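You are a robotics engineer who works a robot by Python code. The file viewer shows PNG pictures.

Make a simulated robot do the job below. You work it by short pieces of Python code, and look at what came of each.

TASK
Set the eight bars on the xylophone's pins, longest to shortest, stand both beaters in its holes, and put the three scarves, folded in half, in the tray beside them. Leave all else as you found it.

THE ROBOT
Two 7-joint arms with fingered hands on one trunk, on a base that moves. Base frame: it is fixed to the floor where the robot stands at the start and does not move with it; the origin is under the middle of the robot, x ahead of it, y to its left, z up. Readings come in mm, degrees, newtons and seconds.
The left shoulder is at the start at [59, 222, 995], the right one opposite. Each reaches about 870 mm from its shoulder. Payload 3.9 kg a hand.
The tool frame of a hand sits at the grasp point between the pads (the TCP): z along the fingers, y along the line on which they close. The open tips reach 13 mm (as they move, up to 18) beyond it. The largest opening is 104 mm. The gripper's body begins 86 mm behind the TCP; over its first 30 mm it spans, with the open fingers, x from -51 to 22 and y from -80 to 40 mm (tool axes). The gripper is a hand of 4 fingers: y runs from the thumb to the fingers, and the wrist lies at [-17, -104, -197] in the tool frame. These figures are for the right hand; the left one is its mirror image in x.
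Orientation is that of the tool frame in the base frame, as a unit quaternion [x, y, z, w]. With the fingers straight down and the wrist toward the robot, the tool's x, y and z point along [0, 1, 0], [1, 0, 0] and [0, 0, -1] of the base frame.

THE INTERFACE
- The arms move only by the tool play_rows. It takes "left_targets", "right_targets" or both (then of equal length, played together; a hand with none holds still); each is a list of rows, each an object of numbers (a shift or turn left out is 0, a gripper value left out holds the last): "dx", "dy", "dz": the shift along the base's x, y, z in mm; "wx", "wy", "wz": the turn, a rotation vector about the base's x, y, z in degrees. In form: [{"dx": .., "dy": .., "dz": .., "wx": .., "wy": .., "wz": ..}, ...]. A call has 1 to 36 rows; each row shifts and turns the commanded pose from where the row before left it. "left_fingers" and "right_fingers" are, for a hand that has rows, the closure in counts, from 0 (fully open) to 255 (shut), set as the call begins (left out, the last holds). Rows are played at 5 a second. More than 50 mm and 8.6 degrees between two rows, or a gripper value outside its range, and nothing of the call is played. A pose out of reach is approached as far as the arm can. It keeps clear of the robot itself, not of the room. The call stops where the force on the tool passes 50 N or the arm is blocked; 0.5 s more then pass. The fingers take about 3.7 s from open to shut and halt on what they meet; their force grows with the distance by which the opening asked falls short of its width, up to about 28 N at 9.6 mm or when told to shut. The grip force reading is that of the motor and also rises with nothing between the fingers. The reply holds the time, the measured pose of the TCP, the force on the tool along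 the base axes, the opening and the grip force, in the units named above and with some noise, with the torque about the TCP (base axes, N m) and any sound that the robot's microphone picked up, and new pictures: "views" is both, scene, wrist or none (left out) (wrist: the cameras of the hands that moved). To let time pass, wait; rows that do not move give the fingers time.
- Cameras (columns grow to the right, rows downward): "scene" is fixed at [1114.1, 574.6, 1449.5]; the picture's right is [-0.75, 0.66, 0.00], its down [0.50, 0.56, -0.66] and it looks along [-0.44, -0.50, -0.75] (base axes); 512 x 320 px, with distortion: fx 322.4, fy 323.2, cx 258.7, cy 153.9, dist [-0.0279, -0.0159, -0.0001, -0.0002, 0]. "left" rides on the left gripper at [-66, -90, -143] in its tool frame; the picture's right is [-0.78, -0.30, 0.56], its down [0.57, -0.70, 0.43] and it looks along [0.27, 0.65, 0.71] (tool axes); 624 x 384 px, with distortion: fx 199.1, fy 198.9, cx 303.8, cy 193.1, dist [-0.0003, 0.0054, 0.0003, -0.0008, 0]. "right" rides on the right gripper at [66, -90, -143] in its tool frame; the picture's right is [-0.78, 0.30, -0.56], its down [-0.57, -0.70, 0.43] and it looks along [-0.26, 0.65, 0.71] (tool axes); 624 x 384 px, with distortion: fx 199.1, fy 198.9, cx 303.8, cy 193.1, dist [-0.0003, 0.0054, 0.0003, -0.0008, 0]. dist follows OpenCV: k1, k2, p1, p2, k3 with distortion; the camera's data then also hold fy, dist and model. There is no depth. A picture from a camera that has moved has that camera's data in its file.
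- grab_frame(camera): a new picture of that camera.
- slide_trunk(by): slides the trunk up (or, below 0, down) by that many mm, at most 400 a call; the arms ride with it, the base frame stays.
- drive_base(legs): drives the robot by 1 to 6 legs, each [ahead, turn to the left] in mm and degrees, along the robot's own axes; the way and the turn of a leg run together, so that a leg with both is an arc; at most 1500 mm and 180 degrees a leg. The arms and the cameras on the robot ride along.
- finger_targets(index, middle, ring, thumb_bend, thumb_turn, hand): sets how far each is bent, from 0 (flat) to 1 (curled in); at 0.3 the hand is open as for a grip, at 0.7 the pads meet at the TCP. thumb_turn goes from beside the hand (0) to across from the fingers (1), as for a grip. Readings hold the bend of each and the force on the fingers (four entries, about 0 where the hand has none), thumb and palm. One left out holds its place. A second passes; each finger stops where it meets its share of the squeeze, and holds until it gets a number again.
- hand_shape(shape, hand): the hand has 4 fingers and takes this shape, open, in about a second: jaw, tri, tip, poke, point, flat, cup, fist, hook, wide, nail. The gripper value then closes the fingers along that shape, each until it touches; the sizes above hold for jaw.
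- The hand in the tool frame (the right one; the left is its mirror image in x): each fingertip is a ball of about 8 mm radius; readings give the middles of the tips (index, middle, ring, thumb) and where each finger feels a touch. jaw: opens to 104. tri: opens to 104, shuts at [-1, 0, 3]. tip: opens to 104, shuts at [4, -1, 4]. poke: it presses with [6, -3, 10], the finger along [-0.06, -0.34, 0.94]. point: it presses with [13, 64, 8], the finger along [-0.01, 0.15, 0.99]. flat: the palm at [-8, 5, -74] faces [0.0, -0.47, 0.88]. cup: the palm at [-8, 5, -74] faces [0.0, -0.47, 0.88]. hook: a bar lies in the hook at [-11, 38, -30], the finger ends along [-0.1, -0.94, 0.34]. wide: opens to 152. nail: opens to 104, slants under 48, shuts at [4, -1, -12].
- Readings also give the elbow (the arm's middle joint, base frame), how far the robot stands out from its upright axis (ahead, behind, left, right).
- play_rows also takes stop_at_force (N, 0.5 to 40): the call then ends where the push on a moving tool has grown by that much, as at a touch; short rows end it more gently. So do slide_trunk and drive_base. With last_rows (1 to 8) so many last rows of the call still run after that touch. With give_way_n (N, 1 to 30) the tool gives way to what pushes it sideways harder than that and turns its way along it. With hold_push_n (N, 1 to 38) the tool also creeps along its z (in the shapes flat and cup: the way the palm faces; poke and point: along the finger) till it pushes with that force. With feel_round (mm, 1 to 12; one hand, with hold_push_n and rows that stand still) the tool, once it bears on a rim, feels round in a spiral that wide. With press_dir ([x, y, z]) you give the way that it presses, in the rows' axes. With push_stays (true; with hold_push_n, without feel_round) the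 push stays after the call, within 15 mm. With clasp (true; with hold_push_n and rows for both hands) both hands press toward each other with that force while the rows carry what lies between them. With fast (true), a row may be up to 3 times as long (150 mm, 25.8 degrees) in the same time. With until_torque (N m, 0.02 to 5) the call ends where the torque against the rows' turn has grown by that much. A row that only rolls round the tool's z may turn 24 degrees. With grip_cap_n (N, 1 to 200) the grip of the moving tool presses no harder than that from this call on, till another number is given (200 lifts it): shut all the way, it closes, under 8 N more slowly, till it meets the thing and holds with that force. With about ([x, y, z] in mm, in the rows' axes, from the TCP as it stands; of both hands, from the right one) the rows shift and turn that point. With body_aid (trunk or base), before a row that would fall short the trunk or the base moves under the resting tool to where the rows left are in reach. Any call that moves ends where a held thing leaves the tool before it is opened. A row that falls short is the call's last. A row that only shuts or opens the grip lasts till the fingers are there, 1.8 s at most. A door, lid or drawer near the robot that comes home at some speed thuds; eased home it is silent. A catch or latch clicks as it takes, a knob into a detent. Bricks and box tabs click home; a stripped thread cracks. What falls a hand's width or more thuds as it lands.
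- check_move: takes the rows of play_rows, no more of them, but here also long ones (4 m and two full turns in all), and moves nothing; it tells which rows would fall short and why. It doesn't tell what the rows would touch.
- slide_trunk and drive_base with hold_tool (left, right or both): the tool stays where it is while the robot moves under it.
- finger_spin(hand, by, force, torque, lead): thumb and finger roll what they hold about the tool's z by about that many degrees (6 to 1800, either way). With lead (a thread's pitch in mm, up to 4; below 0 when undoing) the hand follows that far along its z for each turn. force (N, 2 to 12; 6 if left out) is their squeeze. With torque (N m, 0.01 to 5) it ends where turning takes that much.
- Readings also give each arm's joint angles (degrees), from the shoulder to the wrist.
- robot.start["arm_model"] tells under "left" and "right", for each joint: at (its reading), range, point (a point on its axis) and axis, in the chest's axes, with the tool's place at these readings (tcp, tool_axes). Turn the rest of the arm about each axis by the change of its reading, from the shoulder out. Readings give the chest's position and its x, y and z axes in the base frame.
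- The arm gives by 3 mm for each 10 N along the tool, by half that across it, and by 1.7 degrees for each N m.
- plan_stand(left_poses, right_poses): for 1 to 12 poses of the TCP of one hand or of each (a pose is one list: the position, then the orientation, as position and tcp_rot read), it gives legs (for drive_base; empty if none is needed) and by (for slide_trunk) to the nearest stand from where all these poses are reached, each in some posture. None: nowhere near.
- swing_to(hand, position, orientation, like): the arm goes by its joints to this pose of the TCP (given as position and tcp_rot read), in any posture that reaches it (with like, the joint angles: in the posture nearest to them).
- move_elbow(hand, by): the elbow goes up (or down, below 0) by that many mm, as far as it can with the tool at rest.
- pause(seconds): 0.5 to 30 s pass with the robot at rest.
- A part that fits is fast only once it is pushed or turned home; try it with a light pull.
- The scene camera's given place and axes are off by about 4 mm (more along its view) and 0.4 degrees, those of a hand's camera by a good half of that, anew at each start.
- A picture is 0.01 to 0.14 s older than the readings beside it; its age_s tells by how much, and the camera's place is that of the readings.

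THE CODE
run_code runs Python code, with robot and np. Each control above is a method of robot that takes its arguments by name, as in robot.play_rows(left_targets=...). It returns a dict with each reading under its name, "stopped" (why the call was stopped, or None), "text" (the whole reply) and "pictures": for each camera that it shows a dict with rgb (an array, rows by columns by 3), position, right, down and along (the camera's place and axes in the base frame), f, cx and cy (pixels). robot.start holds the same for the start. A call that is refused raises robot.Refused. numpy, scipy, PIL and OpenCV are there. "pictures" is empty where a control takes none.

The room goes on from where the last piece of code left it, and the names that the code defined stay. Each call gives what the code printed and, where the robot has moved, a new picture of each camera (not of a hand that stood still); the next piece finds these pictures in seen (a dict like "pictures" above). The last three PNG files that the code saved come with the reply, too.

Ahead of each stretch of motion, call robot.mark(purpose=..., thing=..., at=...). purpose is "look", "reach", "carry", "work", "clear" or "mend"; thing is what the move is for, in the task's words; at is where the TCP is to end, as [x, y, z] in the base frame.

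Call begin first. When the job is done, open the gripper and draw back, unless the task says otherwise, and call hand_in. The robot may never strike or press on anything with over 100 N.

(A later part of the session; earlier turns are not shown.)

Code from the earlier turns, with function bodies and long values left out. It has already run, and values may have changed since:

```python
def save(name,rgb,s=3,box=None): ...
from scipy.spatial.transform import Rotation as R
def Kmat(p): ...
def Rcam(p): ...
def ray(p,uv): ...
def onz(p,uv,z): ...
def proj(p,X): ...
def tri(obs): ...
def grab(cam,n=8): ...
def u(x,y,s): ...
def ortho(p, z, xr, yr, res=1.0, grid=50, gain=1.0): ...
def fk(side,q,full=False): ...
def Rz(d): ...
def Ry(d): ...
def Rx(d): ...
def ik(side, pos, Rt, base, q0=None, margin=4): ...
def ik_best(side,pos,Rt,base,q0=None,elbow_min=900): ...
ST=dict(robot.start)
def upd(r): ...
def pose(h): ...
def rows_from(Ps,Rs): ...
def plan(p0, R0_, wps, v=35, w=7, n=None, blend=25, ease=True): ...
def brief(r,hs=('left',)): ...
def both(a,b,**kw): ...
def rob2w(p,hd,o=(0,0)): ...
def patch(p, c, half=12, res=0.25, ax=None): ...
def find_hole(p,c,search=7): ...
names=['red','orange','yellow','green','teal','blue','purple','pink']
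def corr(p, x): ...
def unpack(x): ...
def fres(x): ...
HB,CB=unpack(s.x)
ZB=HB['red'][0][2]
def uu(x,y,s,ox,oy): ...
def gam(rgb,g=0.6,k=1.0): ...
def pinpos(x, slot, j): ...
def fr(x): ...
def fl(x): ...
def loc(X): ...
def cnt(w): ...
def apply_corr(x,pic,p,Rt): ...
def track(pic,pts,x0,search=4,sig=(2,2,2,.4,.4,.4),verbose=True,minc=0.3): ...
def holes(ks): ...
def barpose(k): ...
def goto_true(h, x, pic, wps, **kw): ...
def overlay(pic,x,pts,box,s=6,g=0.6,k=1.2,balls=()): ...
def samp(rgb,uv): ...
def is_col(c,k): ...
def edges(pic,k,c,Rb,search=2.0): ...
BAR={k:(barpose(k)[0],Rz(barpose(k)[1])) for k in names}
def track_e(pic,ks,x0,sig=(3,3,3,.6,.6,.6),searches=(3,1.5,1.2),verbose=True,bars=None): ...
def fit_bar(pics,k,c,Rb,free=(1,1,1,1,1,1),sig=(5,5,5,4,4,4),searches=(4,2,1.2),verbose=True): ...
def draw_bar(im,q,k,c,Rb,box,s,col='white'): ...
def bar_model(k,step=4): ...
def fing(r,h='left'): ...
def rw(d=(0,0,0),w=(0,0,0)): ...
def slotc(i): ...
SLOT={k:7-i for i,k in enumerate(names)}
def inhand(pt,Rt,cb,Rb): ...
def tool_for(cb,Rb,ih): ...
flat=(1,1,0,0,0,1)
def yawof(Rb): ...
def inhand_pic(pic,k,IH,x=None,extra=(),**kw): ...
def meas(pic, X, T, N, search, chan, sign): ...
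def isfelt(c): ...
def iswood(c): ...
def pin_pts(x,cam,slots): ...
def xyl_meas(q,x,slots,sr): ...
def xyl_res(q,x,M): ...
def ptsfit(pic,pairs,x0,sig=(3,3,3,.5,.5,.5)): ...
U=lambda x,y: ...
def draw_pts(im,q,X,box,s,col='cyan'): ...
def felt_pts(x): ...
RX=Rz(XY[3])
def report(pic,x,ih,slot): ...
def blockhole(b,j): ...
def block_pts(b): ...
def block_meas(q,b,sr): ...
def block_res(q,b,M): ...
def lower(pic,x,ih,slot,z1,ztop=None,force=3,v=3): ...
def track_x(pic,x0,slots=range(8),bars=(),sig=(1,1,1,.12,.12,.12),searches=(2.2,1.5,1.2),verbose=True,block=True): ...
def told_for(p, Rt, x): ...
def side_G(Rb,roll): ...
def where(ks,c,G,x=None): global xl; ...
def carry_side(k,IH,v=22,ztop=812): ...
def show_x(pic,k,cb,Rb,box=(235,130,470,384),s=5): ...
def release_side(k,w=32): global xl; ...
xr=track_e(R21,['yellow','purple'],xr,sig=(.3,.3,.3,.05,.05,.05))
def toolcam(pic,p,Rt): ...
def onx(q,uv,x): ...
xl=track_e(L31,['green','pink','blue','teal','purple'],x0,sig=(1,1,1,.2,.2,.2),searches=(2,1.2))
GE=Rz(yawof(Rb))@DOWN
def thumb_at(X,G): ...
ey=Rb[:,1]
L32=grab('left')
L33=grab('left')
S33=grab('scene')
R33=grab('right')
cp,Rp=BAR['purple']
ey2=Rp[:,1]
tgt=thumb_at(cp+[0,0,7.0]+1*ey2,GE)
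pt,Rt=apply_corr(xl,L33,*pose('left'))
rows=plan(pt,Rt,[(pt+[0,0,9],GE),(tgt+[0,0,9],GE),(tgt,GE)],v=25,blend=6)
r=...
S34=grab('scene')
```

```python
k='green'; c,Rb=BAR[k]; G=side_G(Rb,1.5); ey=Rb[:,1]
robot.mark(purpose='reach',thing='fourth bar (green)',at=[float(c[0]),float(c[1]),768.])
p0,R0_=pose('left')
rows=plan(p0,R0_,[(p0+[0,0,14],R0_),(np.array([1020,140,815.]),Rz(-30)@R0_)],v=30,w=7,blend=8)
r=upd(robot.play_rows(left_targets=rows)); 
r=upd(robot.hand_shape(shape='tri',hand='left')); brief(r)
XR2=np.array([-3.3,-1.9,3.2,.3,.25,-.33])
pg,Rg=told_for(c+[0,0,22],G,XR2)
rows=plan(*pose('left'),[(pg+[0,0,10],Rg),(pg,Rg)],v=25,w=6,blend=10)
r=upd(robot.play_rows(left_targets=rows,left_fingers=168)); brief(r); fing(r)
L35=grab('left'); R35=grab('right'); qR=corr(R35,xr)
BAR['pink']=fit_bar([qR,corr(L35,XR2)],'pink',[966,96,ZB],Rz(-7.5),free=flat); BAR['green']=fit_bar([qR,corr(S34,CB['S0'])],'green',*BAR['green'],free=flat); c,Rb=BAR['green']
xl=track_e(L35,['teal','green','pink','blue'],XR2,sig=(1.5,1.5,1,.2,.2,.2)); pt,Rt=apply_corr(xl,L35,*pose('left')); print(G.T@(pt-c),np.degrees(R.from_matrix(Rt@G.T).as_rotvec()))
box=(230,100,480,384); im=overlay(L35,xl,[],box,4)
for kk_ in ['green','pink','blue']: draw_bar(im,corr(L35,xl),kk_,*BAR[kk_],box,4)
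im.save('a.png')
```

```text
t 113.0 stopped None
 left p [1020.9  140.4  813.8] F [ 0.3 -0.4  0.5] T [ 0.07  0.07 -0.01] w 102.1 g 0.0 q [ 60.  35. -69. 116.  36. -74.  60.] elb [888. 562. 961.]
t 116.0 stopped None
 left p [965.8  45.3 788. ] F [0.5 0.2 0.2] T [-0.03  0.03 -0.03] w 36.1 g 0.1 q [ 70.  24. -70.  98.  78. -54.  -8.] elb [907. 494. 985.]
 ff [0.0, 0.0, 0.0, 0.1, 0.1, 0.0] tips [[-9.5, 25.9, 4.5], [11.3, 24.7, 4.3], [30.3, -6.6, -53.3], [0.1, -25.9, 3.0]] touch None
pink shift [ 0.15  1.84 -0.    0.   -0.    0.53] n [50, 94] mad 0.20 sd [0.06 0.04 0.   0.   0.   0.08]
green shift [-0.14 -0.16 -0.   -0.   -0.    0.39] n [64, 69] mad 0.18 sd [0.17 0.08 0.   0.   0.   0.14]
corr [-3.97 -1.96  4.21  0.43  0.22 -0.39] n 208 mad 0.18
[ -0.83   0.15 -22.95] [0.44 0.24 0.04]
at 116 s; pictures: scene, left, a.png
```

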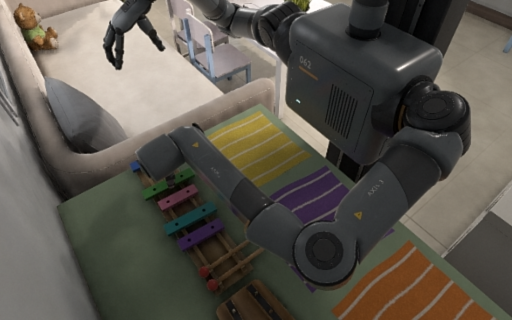

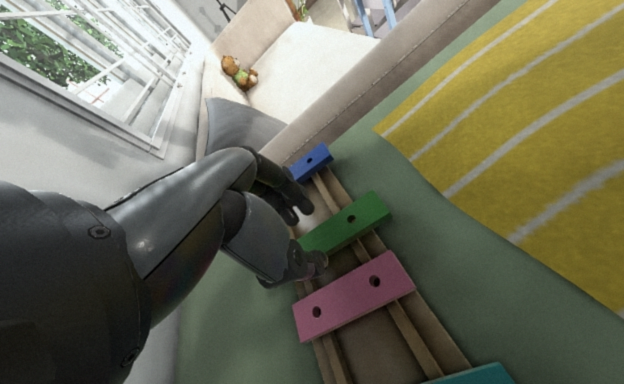

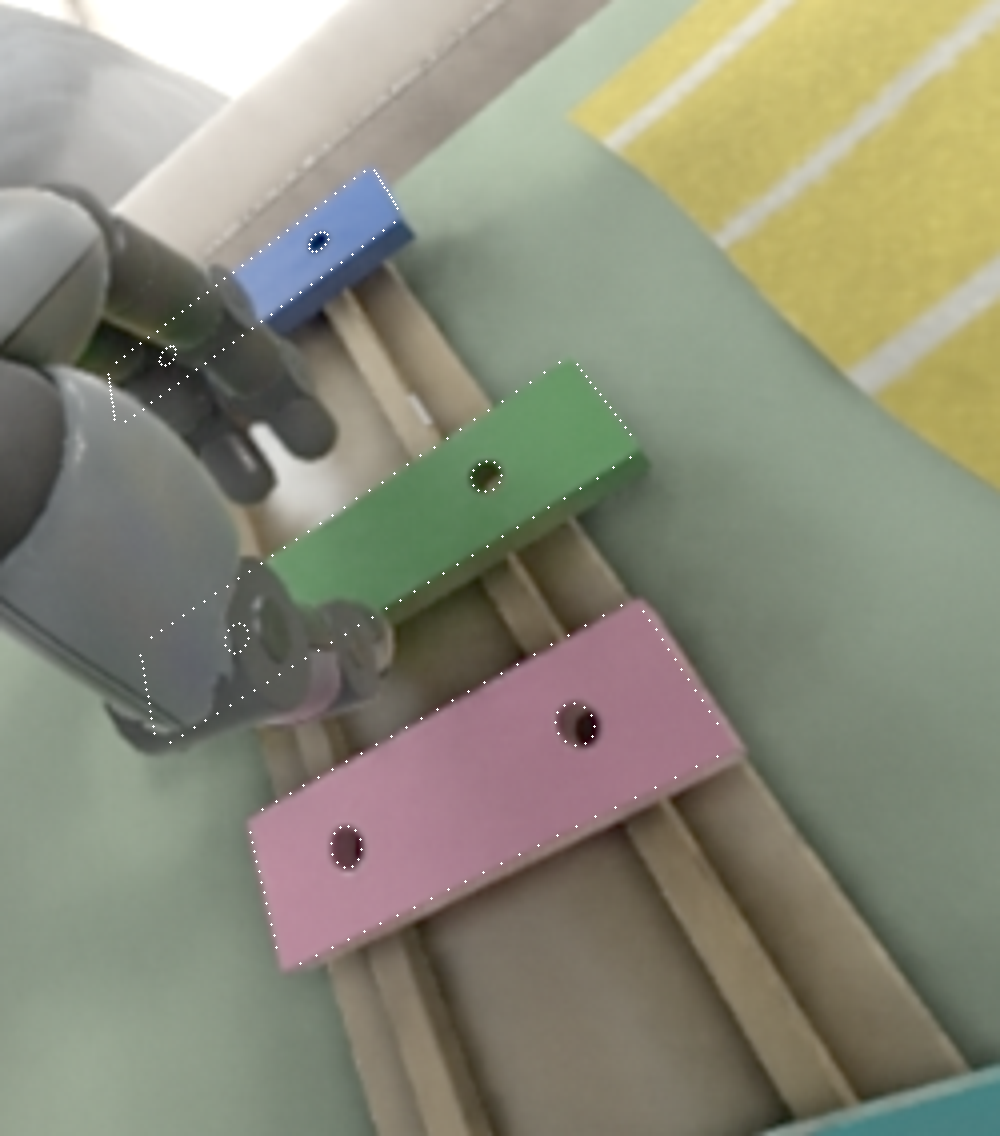

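```python
def pick_side(k,pic,ztold=765.0):
    c,Rb=BAR[k]; G=side_G(Rb,1.5); pt,Rt=apply_corr(xl,pic,*pose('left'))
    tgt=c+G@[0,0.5,0]; tgt[2]=pt[2]+ztold-pose('left')[0][2]
    rows=plan(pt,Rt,[(tgt+[0,0,14],G),(tgt,G)],v=7,blend=3)
    r=upd(robot.play_rows(left_targets=rows,stop_at_force=4)); brief(r); fing(r)
    if r['stopped']: return None
    r=upd(robot.play_rows(left_targets=[rw(),rw(),rw()],left_fingers=255,grip_cap_n=6)); brief(r); fing(r)
    p=grab('left'); return inhand_pic(p,k,(np.array([0,0,0.]),G.T@Rb))
IH=pick_side('green',L35)
```

```text
t 117.6 stopped None
 left p [966.1  44.4 765.5] F [ 0.2 -0.1  0.8] T [ 0.05 -0.01 -0.03] w 36.1 g 0.0 q [ 68.  23. -72.  97.  76. -52. -10.] elb [903. 494. 973.]
 ff [0.0, 0.1, 0.1, 0.1, 0.0, 0.0] tips [[-9.5, 25.9, 4.5], [11.3, 24.7, 4.3], [30.3, -6.6, -53.3], [0.1, -25.9, 3.0]] touch None
t 119.2 stopped None
 left p [966.2  44.2 765.2] F [ 0.2 -0.3  0.7] T [ 0.05 -0.01 -0.03] w 26.2 g 5.8 q [ 68.  23. -72.  97.  76. -52. -10.] elb [903. 493. 973.]
 ff [2.4, 2.4, 0.0, 0.0, 4.8, 0.0] tips [[-8.8, 20.1, 3.5], [10.9, 20.1, 3.4], [29.6, -7.0, -61.5], [-0.3, -21.8, 2.9]] touch [[-9.0, 13.7, 2.4], [11.7, 13.7, 3.0], None, [0.2, -15.0, 2.6]]
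 in hand [0.37 0.54 0.02] [ 3.79  0.33 -0.94]
at 119 s; pictures: scene, left
```

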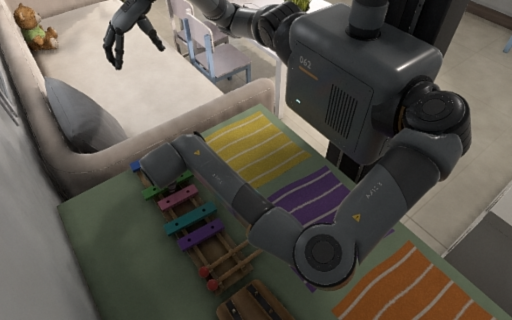

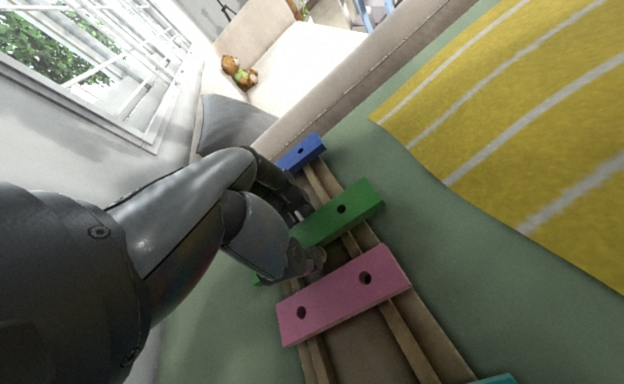

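```python
def fixroll(IH,roll=2.2):
    v=np.degrees(R.from_matrix(IH[1]@np.diag([1,-1,-1.])).as_rotvec()); v[0]=roll
    return IH[0],R.from_rotvec(np.radians(v)).as_matrix()@np.diag([1,-1,-1.])
IH=fixroll(IH)
r=carry_side('green',IH,v=25)
L36=grab('left',12); xl=track_x(L36,np.array([-1.8,-1.3,1.8,-0.45,0.33,-0.34]),bars=('yellow',)); IH=inhand_pic(L36,'green',IH,sig=(3,3,3,.5,3,3)); cb,Rb=report(L36,xl,IH,4); show_x(L36,'green',cb,Rb)
```

```text
27
t 125.1 stopped None
 left p [1021.3  585.2  810.6] F [ 0.6 -0.3  0.3] T [ 0.07  0.04 -0.05] w 24.2 g 6.0 q [ 37.  95. -42. 104. 133. -70. -79.] elb [ 714.  764. 1092.]
 ff [2.2, 2.7, 0.1, 0.0, 4.8, 0.1] tips [[-8.8, 20.1, 3.5], [10.9, 20.1, 3.4], [30.6, -3.9, -64.5], [-0.3, -21.8, 2.9]] touch [[-8.7, 14.2, 4.7], [11.3, 13.3, 4.1], None, [-0.5, -14.8, 3.0]]
corr [-0.36 -1.82  1.81 -0.57  0.51 -0.58] n 104 48 0 [116] mad 0.18
 in hand [ 0.35  0.34 -0.  ] [ 3.96  0.2  -0.56]
 hole-pin (along, across, above tip centre): near [ 1.86  0.7  11.08] far [ 1.85 -0.08 10.67]  tilt [ 1.97  0.3  -0.59] top z 812.9
at 125 s; pictures: scene, left, a.png
```

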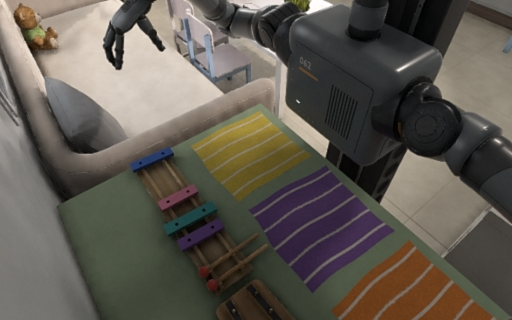

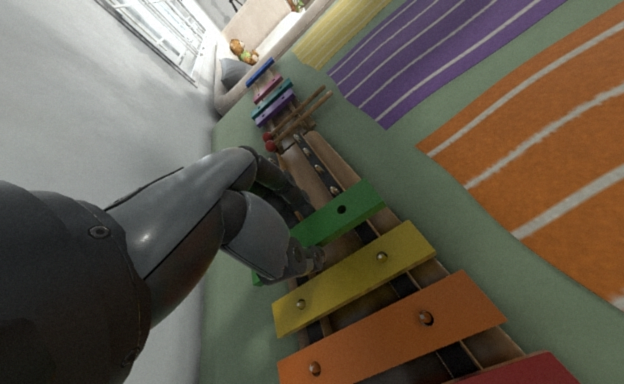

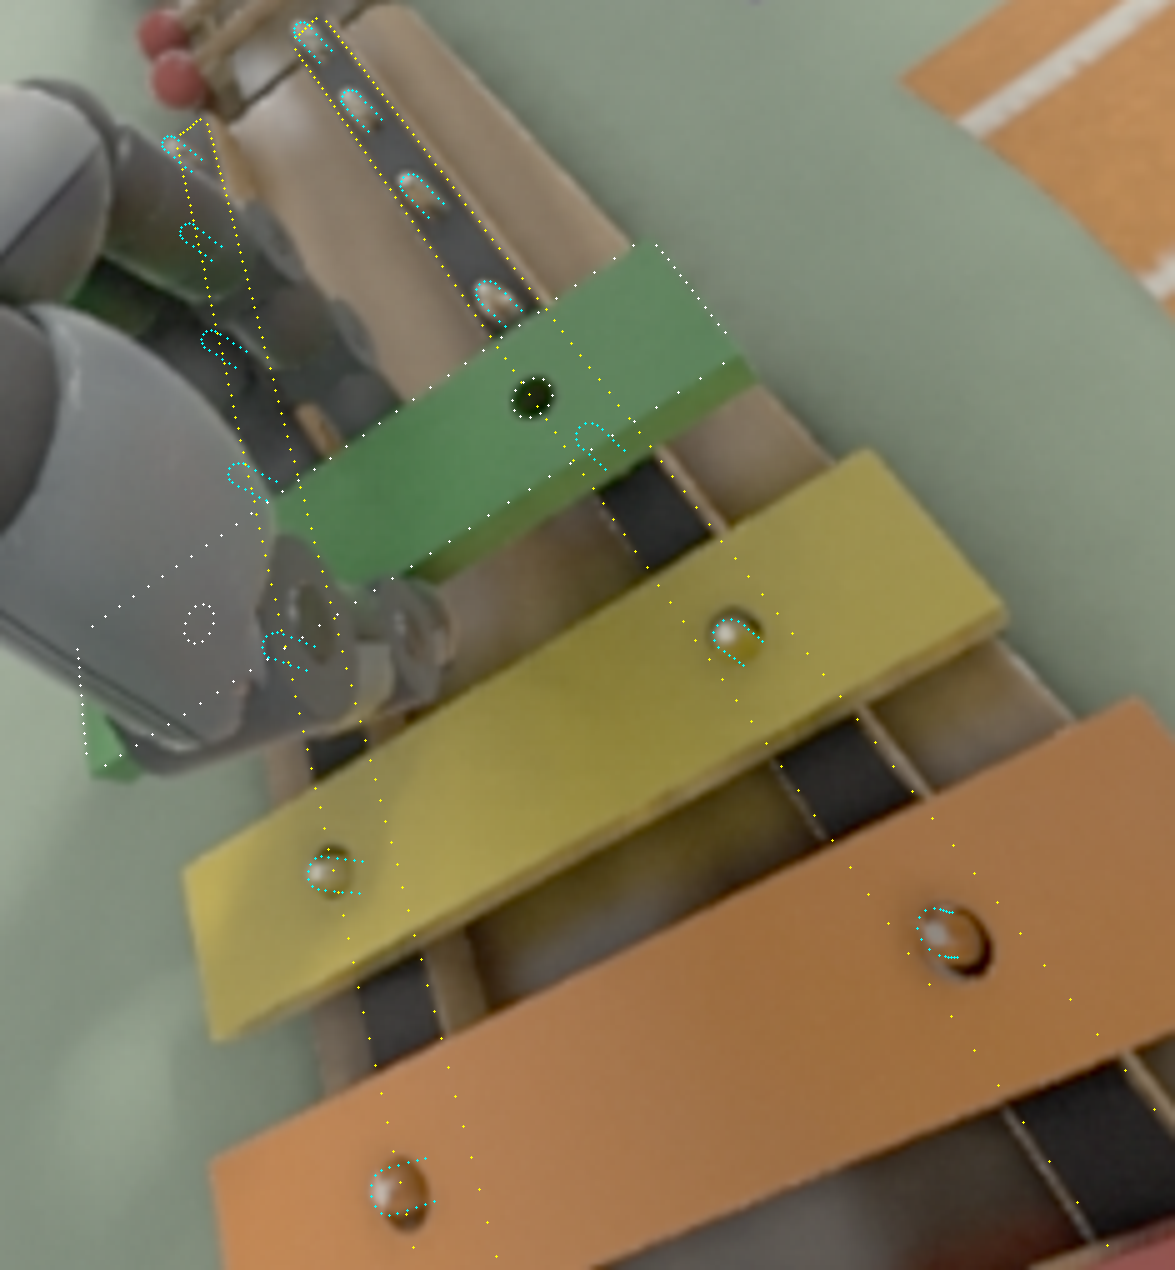

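```python
IH=fixroll(IH,3.0)
r=lower(L36,xl,IH,4,796,ztop=808)
L37=grab('left',10); xl=track_x(L37,xl); IH=inhand_pic(L37,'green',IH); cb,Rb=report(L37,xl,IH,4); overlay(L37,xl,[],(235,150,470,360),5).save('a.png')
```

```text
t 127.1 stopped None
 left p [1018.9  585.   793.1] F [ 0.5 -0.2  0.2] T [ 0.03  0.05 -0.03] w 24.1 g 5.8 q [ 35.  94. -43. 103. 134. -68. -81.] elb [ 714.  765. 1086.]
 ff [2.1, 2.9, 0.0, 0.0, 5.0, 0.1] tips [[-8.8, 20.1, 3.5], [10.9, 20.1, 3.4], [30.6, -3.9, -64.5], [-0.3, -21.8, 2.9]] touch [[-8.8, 13.7, 4.1], [11.3, 13.2, 3.7], None, [0.4, -14.8, 2.3]]
corr [-0.77 -2.6   1.96 -0.41  0.52 -0.45] n 103 47 0 [] mad 0.16
 in hand [0.23 0.54 0.52] [ 3.55  0.58 -0.71]
 hole-pin (along, across, above tip centre): near [-0.74 -0.94 -7.46] far [-0.74 -0.7  -7.07]  tilt [ 0.47 -0.29  0.18] top z 794.8
at 127 s; pictures: scene, left, a.png
```

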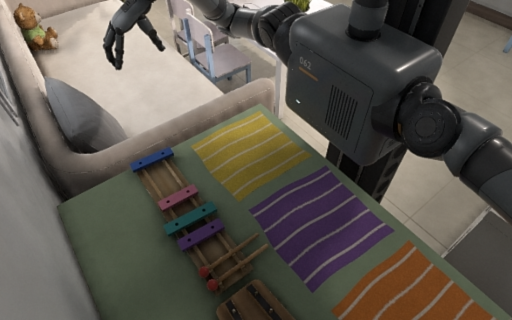

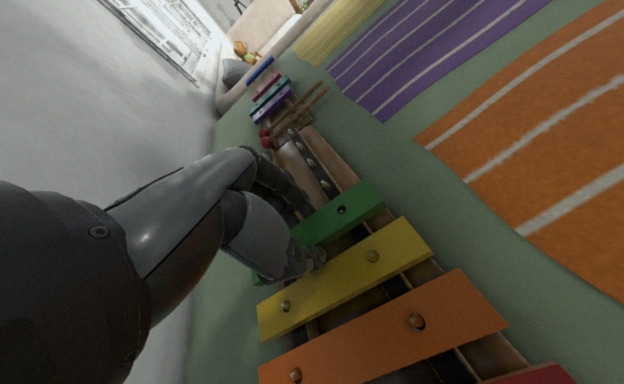

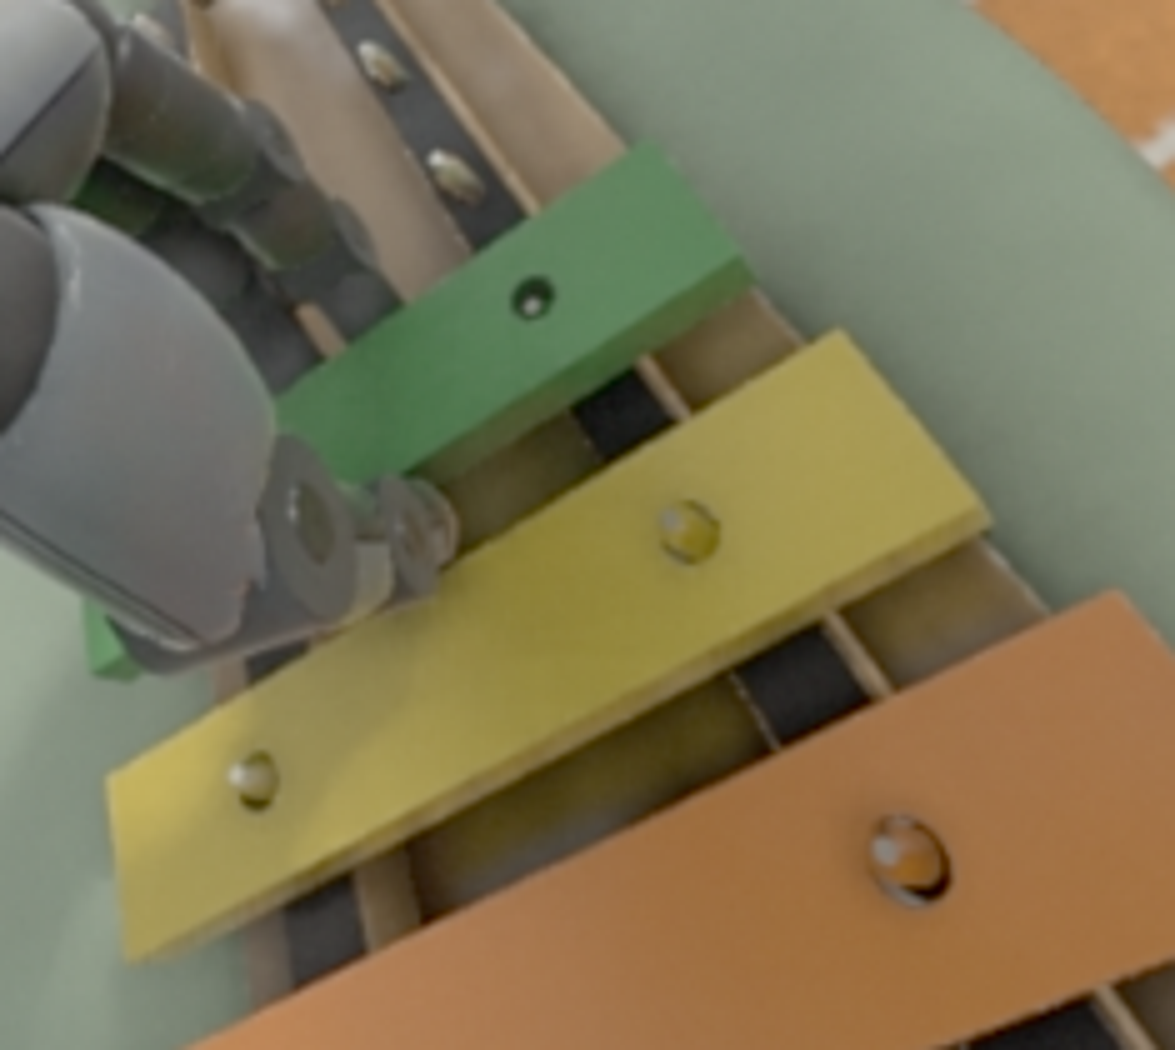

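```python
XXYL=xl.copy(); L38=release_side('green'); R38=grab('right'); S38=grab('scene')
qS=corr(S38,CB['S0']); qR=corr(R38,xr)
BAR['purple']=fit_bar([qS,qR],'purple',[981,221,ZB],Rz(-8.5),free=flat)
for k in ('teal','pink','blue'): BAR[k]=fit_bar([qS,qR],k,*BAR[k],free=flat)
for k in names[4:]: print(k,BAR[k][0],round(yawof(BAR[k][1]),2))
```

```text
t 128.9 stopped None
 left p [1016.9  559.3  825.7] F [ 0.3 -0.2  0. ] T [-0.01  0.03 -0.05] w 30.0 g 0.0 q [ 37.  95. -41. 108. 134. -68. -75.] elb [ 712.  765. 1096.]
 ff [0.0, 0.0, 0.0, 0.0, 0.0, 0.0] tips [[-9.4, 24.4, 4.1], [10.7, 23.0, 3.6], [29.6, -6.7, -54.0], [0.4, -24.4, 2.6]] touch None
corr [-0.29 -2.8   1.73 -0.44  0.44 -0.64] n 117 45 0 [] mad 0.16
green shift [-0.24 -2.47 -1.47  0.   -0.78 -0.67] n [101] mad 0.13 sd [0.07 0.13 0.34 0.   0.29 0.13]
[-0.05 -2.48 -1.47]
green shift [-0.3  -1.93 -0.    0.    0.   -1.01] n [100] mad 0.20 sd [0.08 0.04 0.   0.   0.   0.06]
purple shift [ 0.2   0.01 -0.   -0.    0.   -0.06] n [100, 60] mad 0.11 sd [0.12 0.06 0.   0.   0.   0.13]
teal shift [-0.09  0.06 -0.    0.    0.    0.02] n [110, 98] mad 0.09 sd [0.09 0.05 0.   0.   0.   0.08]
pink shift [-0.24 -0.02 -0.   -0.    0.    0.01] n [95, 76] mad 0.10 sd [0.07 0.07 0.   0.   0.   0.14]
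blue shift [ 0.17  0.14 -0.   -0.   -0.    0.05] n [106, 105] mad 0.12 sd [0.11 0.07 0.   0.   0.   0.12]
teal [975.31 168.3  768.31] -8.83
blue [952.12 -61.14 768.22] -8.93
purple [981.2  221.01 768.31] -8.56
pink [965.91  97.82 768.31] -6.97
at 129 s; pictures: scene, left, a.png
```

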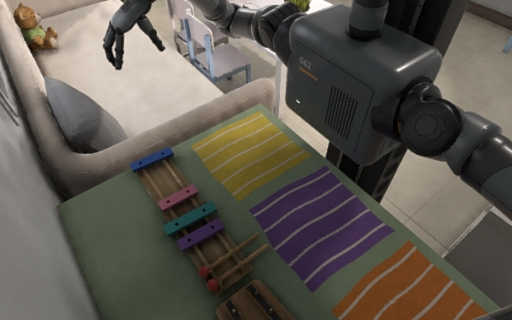

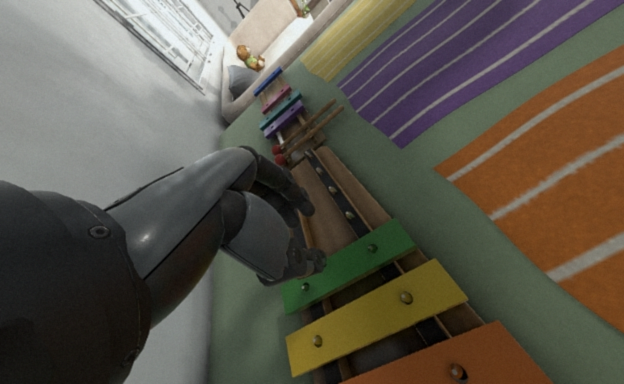

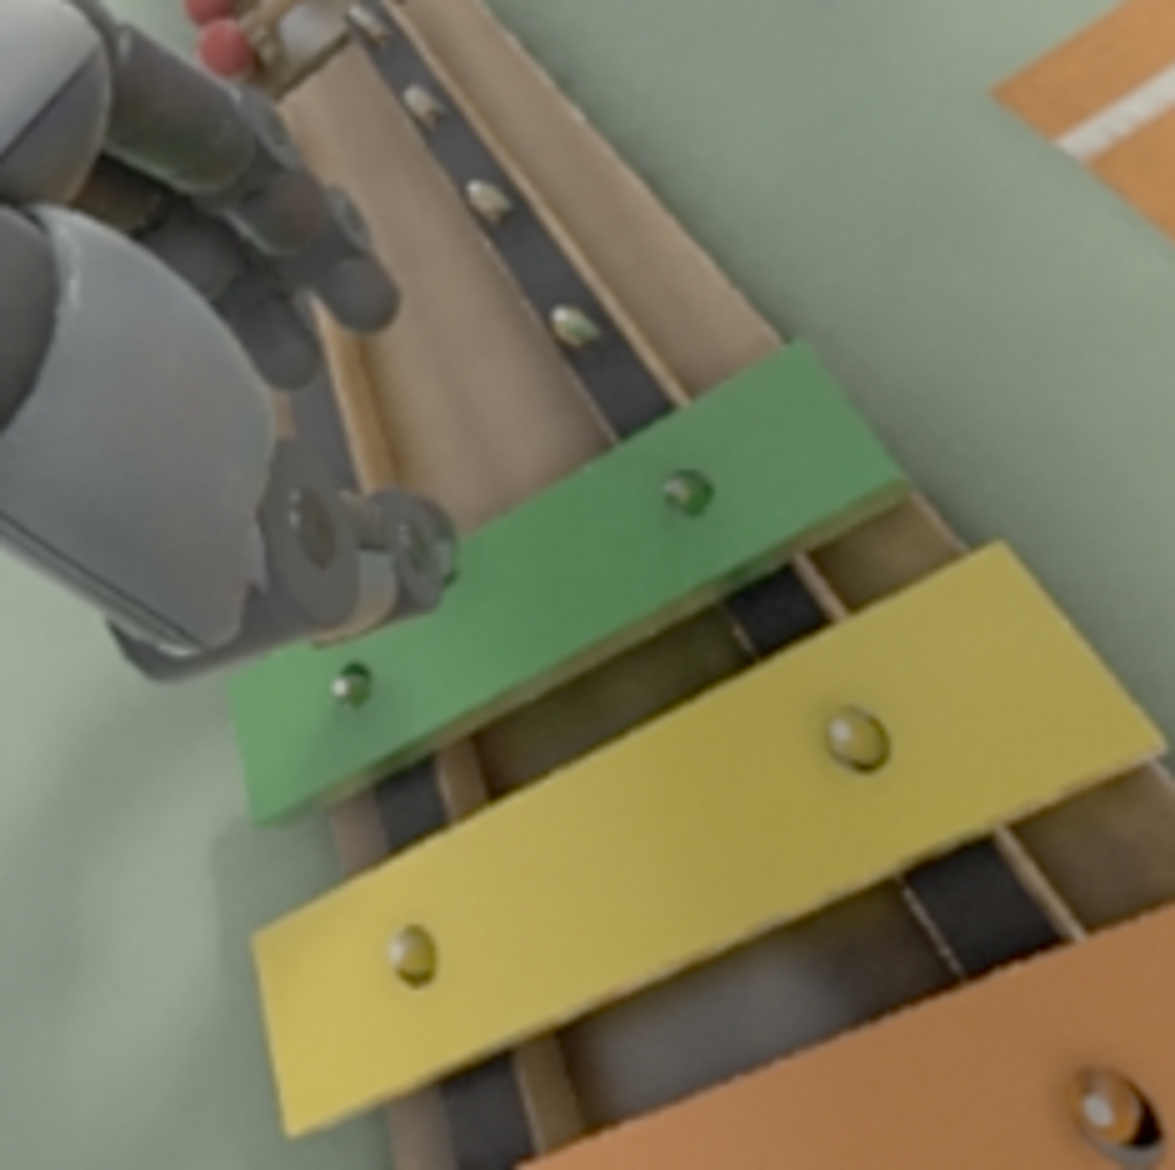

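```python
def approach_side(k,x0,refs,fingers=168):
    global xl
    c,Rb=BAR[k]; G=side_G(Rb,1.5)
    robot.mark(purpose='reach',thing='%s bar'%k,at=[float(c[0]),float(c[1]),768.])
    pg,Rg=told_for(c+[0,0,22],G,x0)
    rows=plan(*pose('left'),[(pg+[4,50,24],Rg),(pg,Rg)],v=42,blend=25)
    r=upd(robot.play_rows(left_targets=rows,left_fingers=fingers)); brief(r); fing(r)
    pic=grab('left'); xl=track_e(pic,refs,x0,sig=(1.5,1.5,1,.2,.2,.2)); pt,Rt=apply_corr(xl,pic,*pose('left')); print(G.T@(pt-c),np.degrees(R.from_matrix(Rt@G.T).as_rotvec()))
    return pic,np.abs((G.T@(pt-c))[:2]).max()
L39,err=approach_side('teal',np.array([-2.6,-1.7,3.2,.1,.25,-.38]),['teal','purple','pink','blue'])
if err<2.5: IH=pick_side('teal',L39)
```

```text
t 131.8 stopped None
 left p [979.3 170.  787.3] F [0.2 0.  0.4] T [ 0.    0.   -0.02] w 33.8 g 0.0 q [ 63.  45. -66. 114.  86. -55. -19.] elb [884. 605. 992.]
 ff [0.0, 0.0, 0.0, 0.1, 0.1, 0.0] tips [[-9.0, 26.2, 4.0], [11.1, 25.3, 4.0], [29.6, -6.7, -54.0], [-0.2, -26.2, 2.6]] touch None
corr [-2.01 -2.26  2.53  0.03  0.31 -0.58] n 269 mad 0.18
[  0.33   1.5  -21.16] [ 0.14  0.19 -0.24]
t 133.4 stopped None
 left p [979.2 171.1 764.9] F [ 0.4 -0.3  0.6] T [ 0.07  0.02 -0.05] w 33.8 g 0.0 q [ 60.  44. -68. 113.  83. -52. -19.] elb [880. 606. 982.]
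 ff [0.1, 0.1, 0.0, 0.0, 0.0, 0.1] tips [[-9.0, 26.2, 4.0], [11.1, 25.3, 4.0], [29.6, -6.7, -54.0], [-0.2, -26.2, 2.6]] touch None
t 134.8 stopped None
 left p [979.2 171.  764.9] F [0.4 0.  0.6] T [ 0.03  0.03 -0.05] w 25.7 g 5.9 q [ 60.  44. -68. 113.  83. -52. -19.] elb [880. 606. 982.]
 ff [2.8, 2.9, 0.0, 0.1, 5.5, 0.1] tips [[-8.6, 19.4, 4.1], [10.7, 20.2, 3.8], [30.1, -6.8, -59.6], [0.3, -22.4, 1.8]] touch [[-9.3, 14.5, 4.6], [10.6, 14.0, 2.6], None, [0.1, -14.9, 3.5]]
 in hand [ 0.09 -0.51 -2.7 ] [ 4.3   1.61 -1.34]
at 135 s; pictures: scene, left
```

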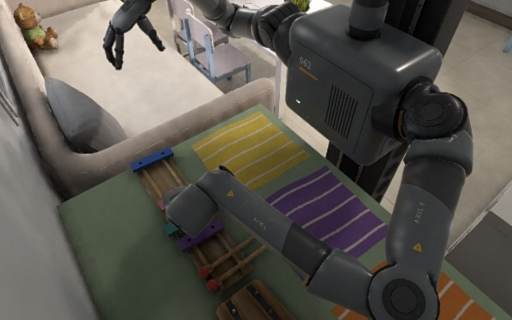

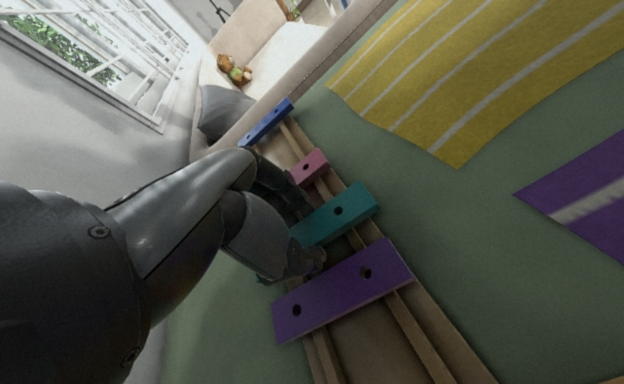

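```python
def inhand_flat(k,refs):
    global xl
    p=grab('left'); pr=grab('right')
    if refs: xl=track_e(p,refs,xl,sig=(.5,.5,.5,.08,.08,.08))
    pt,Rt=apply_corr(xl,p,*pose('left'))
    b=fit_bar([corr(p,xl),corr(pr,xr)],k,*BAR[k],free=flat); ih=inhand(pt,Rt,*b)
    b2=fit_bar([corr(p,xl)],k,*BAR[k],free=flat); ih2=inhand(pt,Rt,*b2)
    for a in (ih,ih2): print(' in hand',a[0],np.degrees(R.from_matrix(a[1]@np.diag([1,-1,-1.])).as_rotvec()))
    return ih2
IH=inhand_flat('teal',['purple','pink','blue'])
XXYL=np.array([-.6,-2.2,1.9,-.42,.48,-.55]); 
def carry_side(k,IH,v=25,ztop=812):
    slot=SLOT[k]; tg=slotc(slot); tg[2]=ztop
    pH,RH_=told_for(*tool_for(tg,RX,IH),XXYL)
    p0,R0_=pose('left')
    robot.mark(purpose='carry',thing='%s bar'%k,at=[float(tg[0]),float(tg[1]),792.])
    a=p0+[0,0,8]; b=p0+[0,12,28]; m=pH.copy(); m[1]=min(370,pH[1]-35); m[0]=p0[0]+(pH[0]-p0[0])*(m[1]-p0[1])/(pH[1]-p0[1]); m[2]=pH[2]+5
    rows=[rw((0,0,2)),rw((0,0,6))]+plan(a,R0_,[(b,R0_),(m,RH_),(pH+[0,-15,4],RH_),(pH,RH_)],v=v,blend=15)
    r=upd(robot.play_rows(left_targets=rows)); brief(r); fing(r); return r
r=carry_side('teal',IH)
TIGHT=dict(sig=(1.5,1.5,.06,.05,.08,2))
L40=grab('left',12); xl=track_x(L40,XXYL); IH=inhand_pic(L40,'teal',IH,**TIGHT); inhand_pic(L40,'teal',IH); cb,Rb=report(L40,xl,IH,3); show_x(L40,'teal',cb,Rb)
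```

```text
corr [-2.29 -2.24  2.4  -0.05  0.25 -0.32] n 176 mad 0.20
teal shift [0.53 0.32 0.   0.   0.   1.3 ] n [58, 40] mad 0.28 sd [0.07 0.09 0.   0.   0.   0.17]
teal shift [ 0.53 -0.17 -0.    0.   -0.    1.1 ] n [58] mad 0.29 sd [0.07 0.16 0.   0.   0.   0.22]
 in hand [ 0.08 -0.23 -1.17] [ 1.89 -0.22 -0.82]
 in hand [ 0.15  0.25 -1.15] [ 1.89 -0.22 -0.62]
t 139.2 stopped None
 left p [1016.3  543.   808.7] F [ 0.4 -0.2  0.3] T [ 0.06  0.02 -0.04] w 24.7 g 6.1 q [ 39.  94. -44. 110. 131. -65. -73.] elb [ 719.  763. 1092.]
 ff [2.9, 3.0, 0.0, 0.0, 5.7, 0.0] tips [[-8.6, 19.4, 4.1], [10.7, 20.2, 3.8], [30.1, -5.8, -63.2], [0.1, -21.5, 2.6]] touch [[-9.0, 14.4, 3.8], [11.4, 13.8, 4.3], None, [0.3, -14.7, 2.9]]
corr [-0.36 -3.23  1.72 -0.28  0.46 -0.55] n 73 28 0 [] mad 0.15
 in hand [-0.25  0.22 -1.14] [ 1.92 -0.21 -0.19]
 in hand [-0.39 -1.79 -4.66] [ 5.19  0.27 -0.17]
 hole-pin (along, across, above tip centre): near [-0.31  0.24  9.54] far [-0.32 -0.6   9.52]  tilt [ 0.14  0.01 -0.68] top z 811.6
at 139 s; pictures: scene, left, a.png
```

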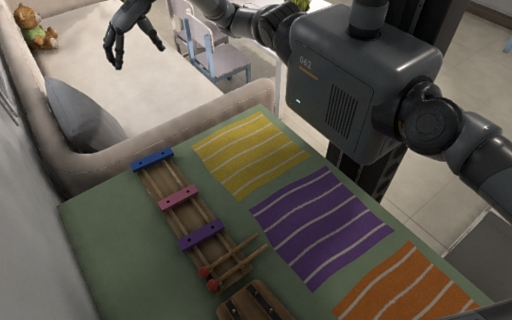

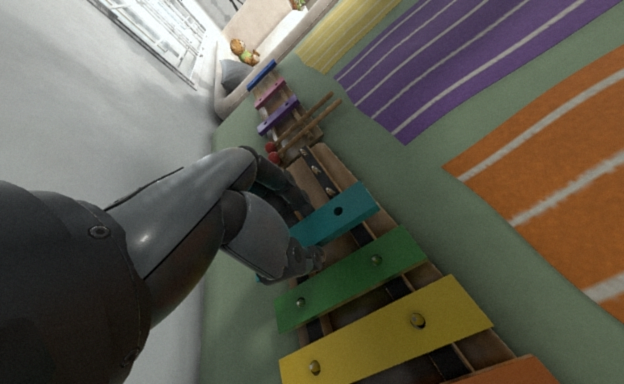

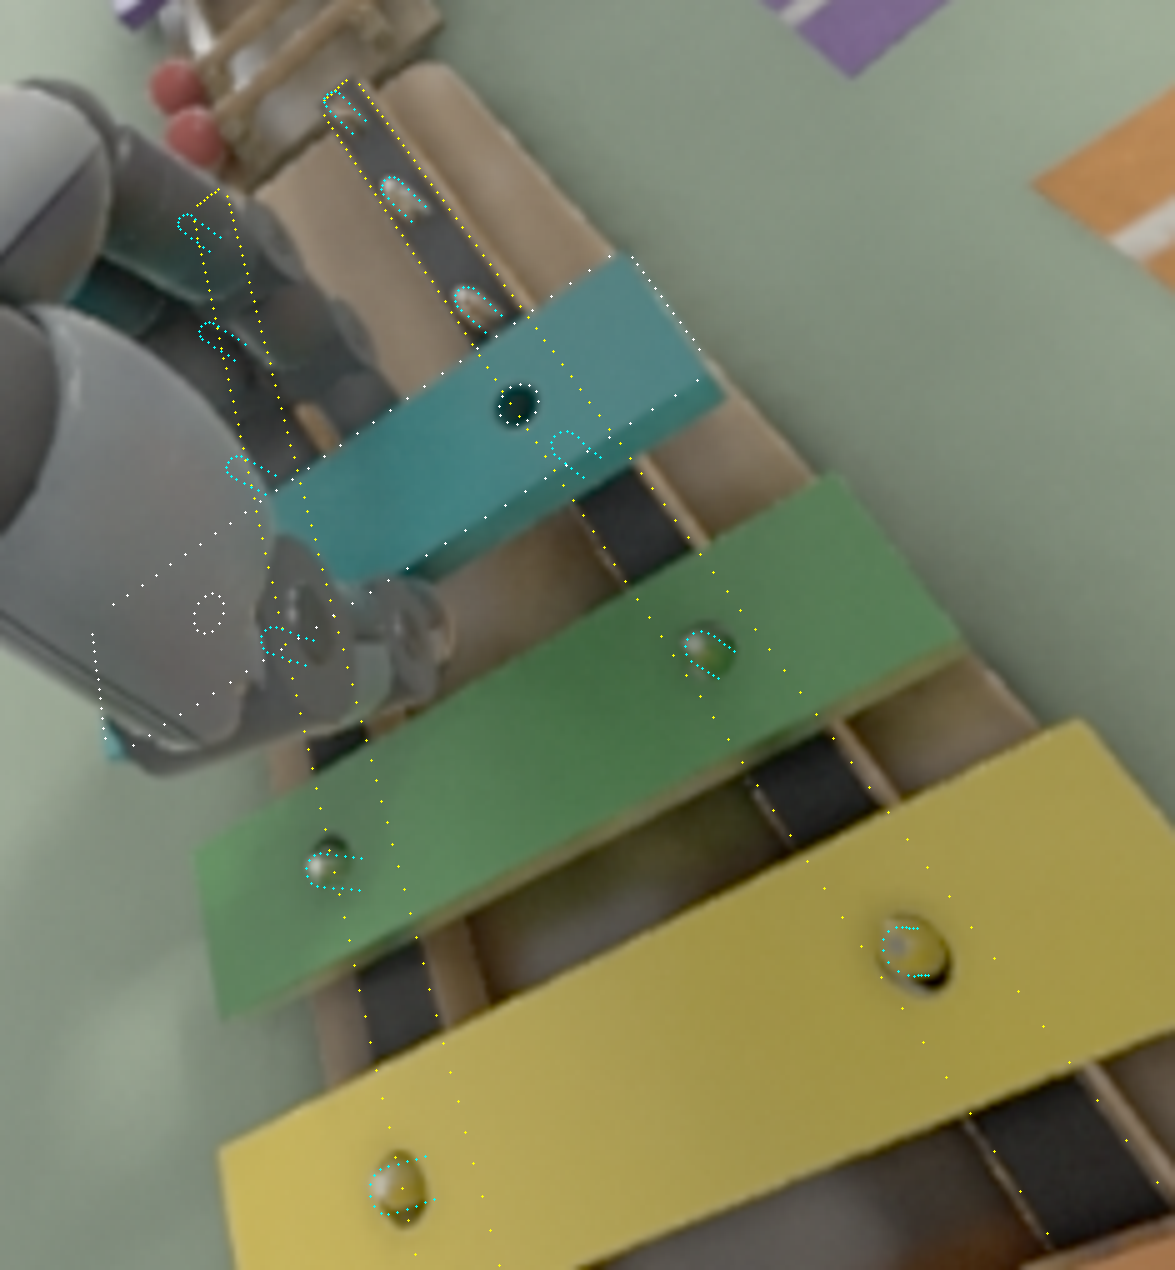

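```python
r=lower(L40,xl,IH,3,796.3,ztop=808)
L41=grab('left',10); xl=track_x(L41,xl); IH=inhand_pic(L41,'teal',IH,**TIGHT); cb,Rb=report(L41,xl,IH,3); overlay(L41,xl,[],(235,150,470,360),5).save('a.png')
```

```text
t 141.1 stopped None
 left p [1016.8  543.   793.7] F [ 0.7 -0.6  0.8] T [ 0.04  0.05 -0.05] w 24.8 g 5.4 q [ 38.  93. -45. 110. 129. -63. -73.] elb [ 720.  763. 1086.]
 ff [3.2, 3.1, 0.0, 0.0, 7.0, 0.1] tips [[-8.6, 19.4, 4.1], [10.7, 20.2, 3.8], [30.1, -5.8, -63.2], [-0.4, -21.6, 3.8]] touch [[-9.0, 14.4, 3.8], [11.3, 14.1, 4.4], None, [-0.4, -16.1, 2.3]]
corr [-0.85 -3.47  1.96 -0.19  0.37 -0.53] n 72 28 0 [] mad 0.12
 in hand [ 0.17  0.45 -1.12] [ 1.97 -0.18 -0.2 ]
 hole-pin (along, across, above tip centre): near [ 0.38 -0.55 -5.36] far [ 0.38 -0.22 -5.27]  tilt [ 0.39 -0.07  0.27] top z 796.7
at 141 s; pictures: scene, left, a.png
```

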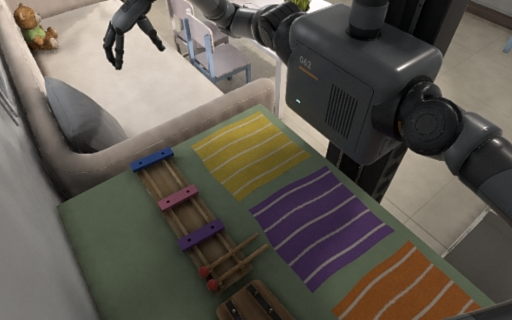

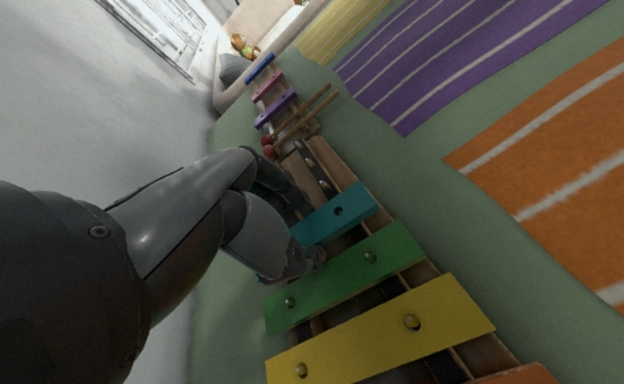

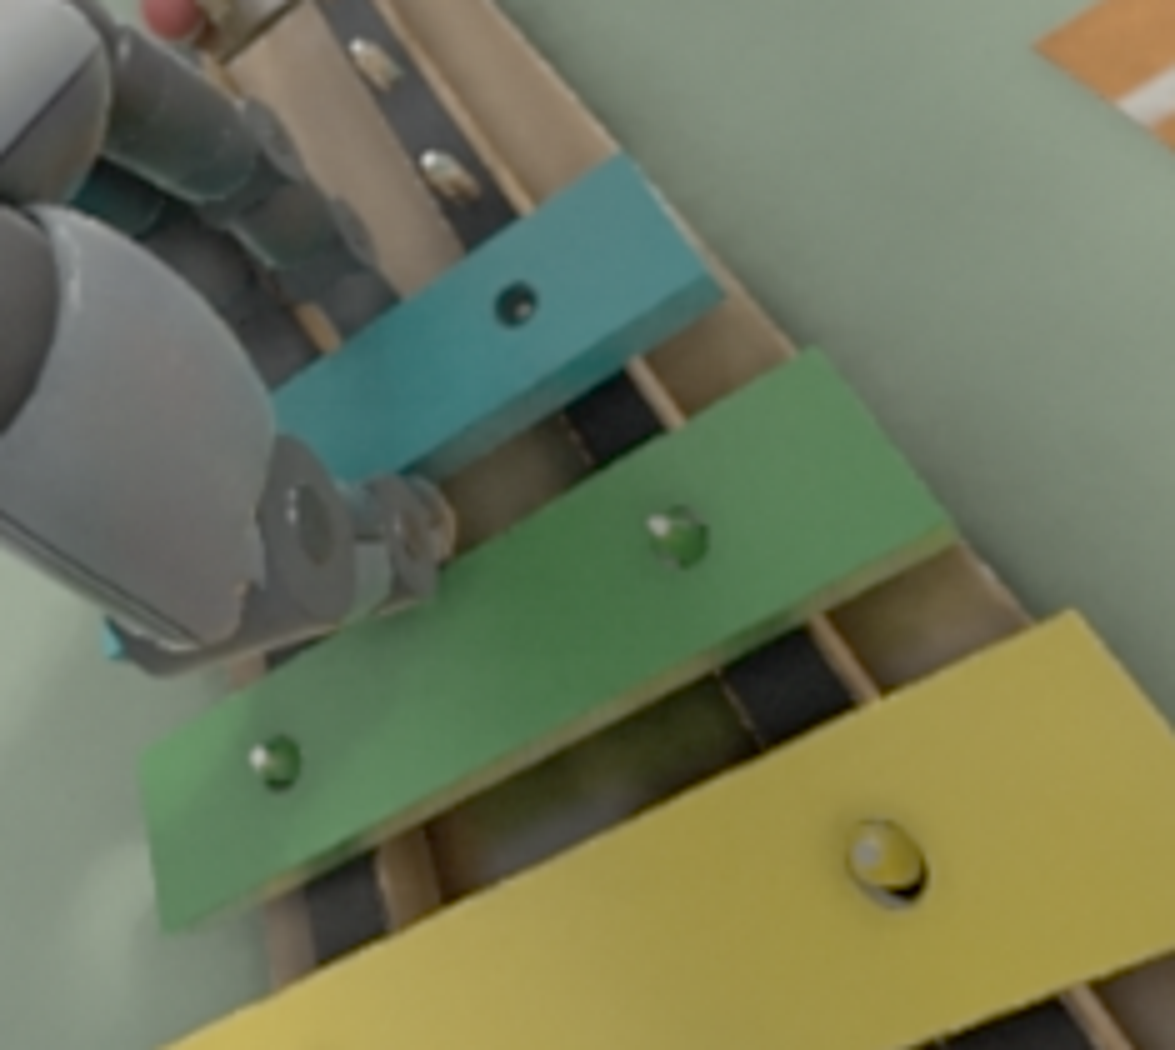

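```python
XXYL=xl.copy(); L42=release_side('teal')
```

```text
t 143.0 stopped None
 left p [1014.9  517.5  825.3] F [0.4 0.3 0.2] T [-0.05  0.06 -0.04] w 30.9 g 0.0 q [ 40.  94. -43. 114. 129. -64. -67.] elb [ 721.  762. 1094.]
 ff [0.1, 0.0, 0.0, 0.0, 0.0, 0.0] tips [[-9.1, 22.0, 4.7], [11.0, 22.7, 3.7], [30.1, -6.5, -54.2], [0.2, -23.5, 3.7]] touch None
corr [-0.49 -3.19  2.4  -0.11  0.4  -0.59] n 104 37 0 [] mad 0.18
teal shift [ 1.18 -2.53 -2.13 -0.   -1.12 -0.25] n [96] mad 0.10 sd [0.08 0.12 0.32 0.   0.31 0.13]
[ 1.36 -2.44 -2.13]
teal shift [ 0.67 -1.75 -0.    0.    0.   -0.75] n [94] mad 0.23 sd [0.08 0.05 0.   0.   0.   0.08]
at 143 s; pictures: scene, left, a.png
```

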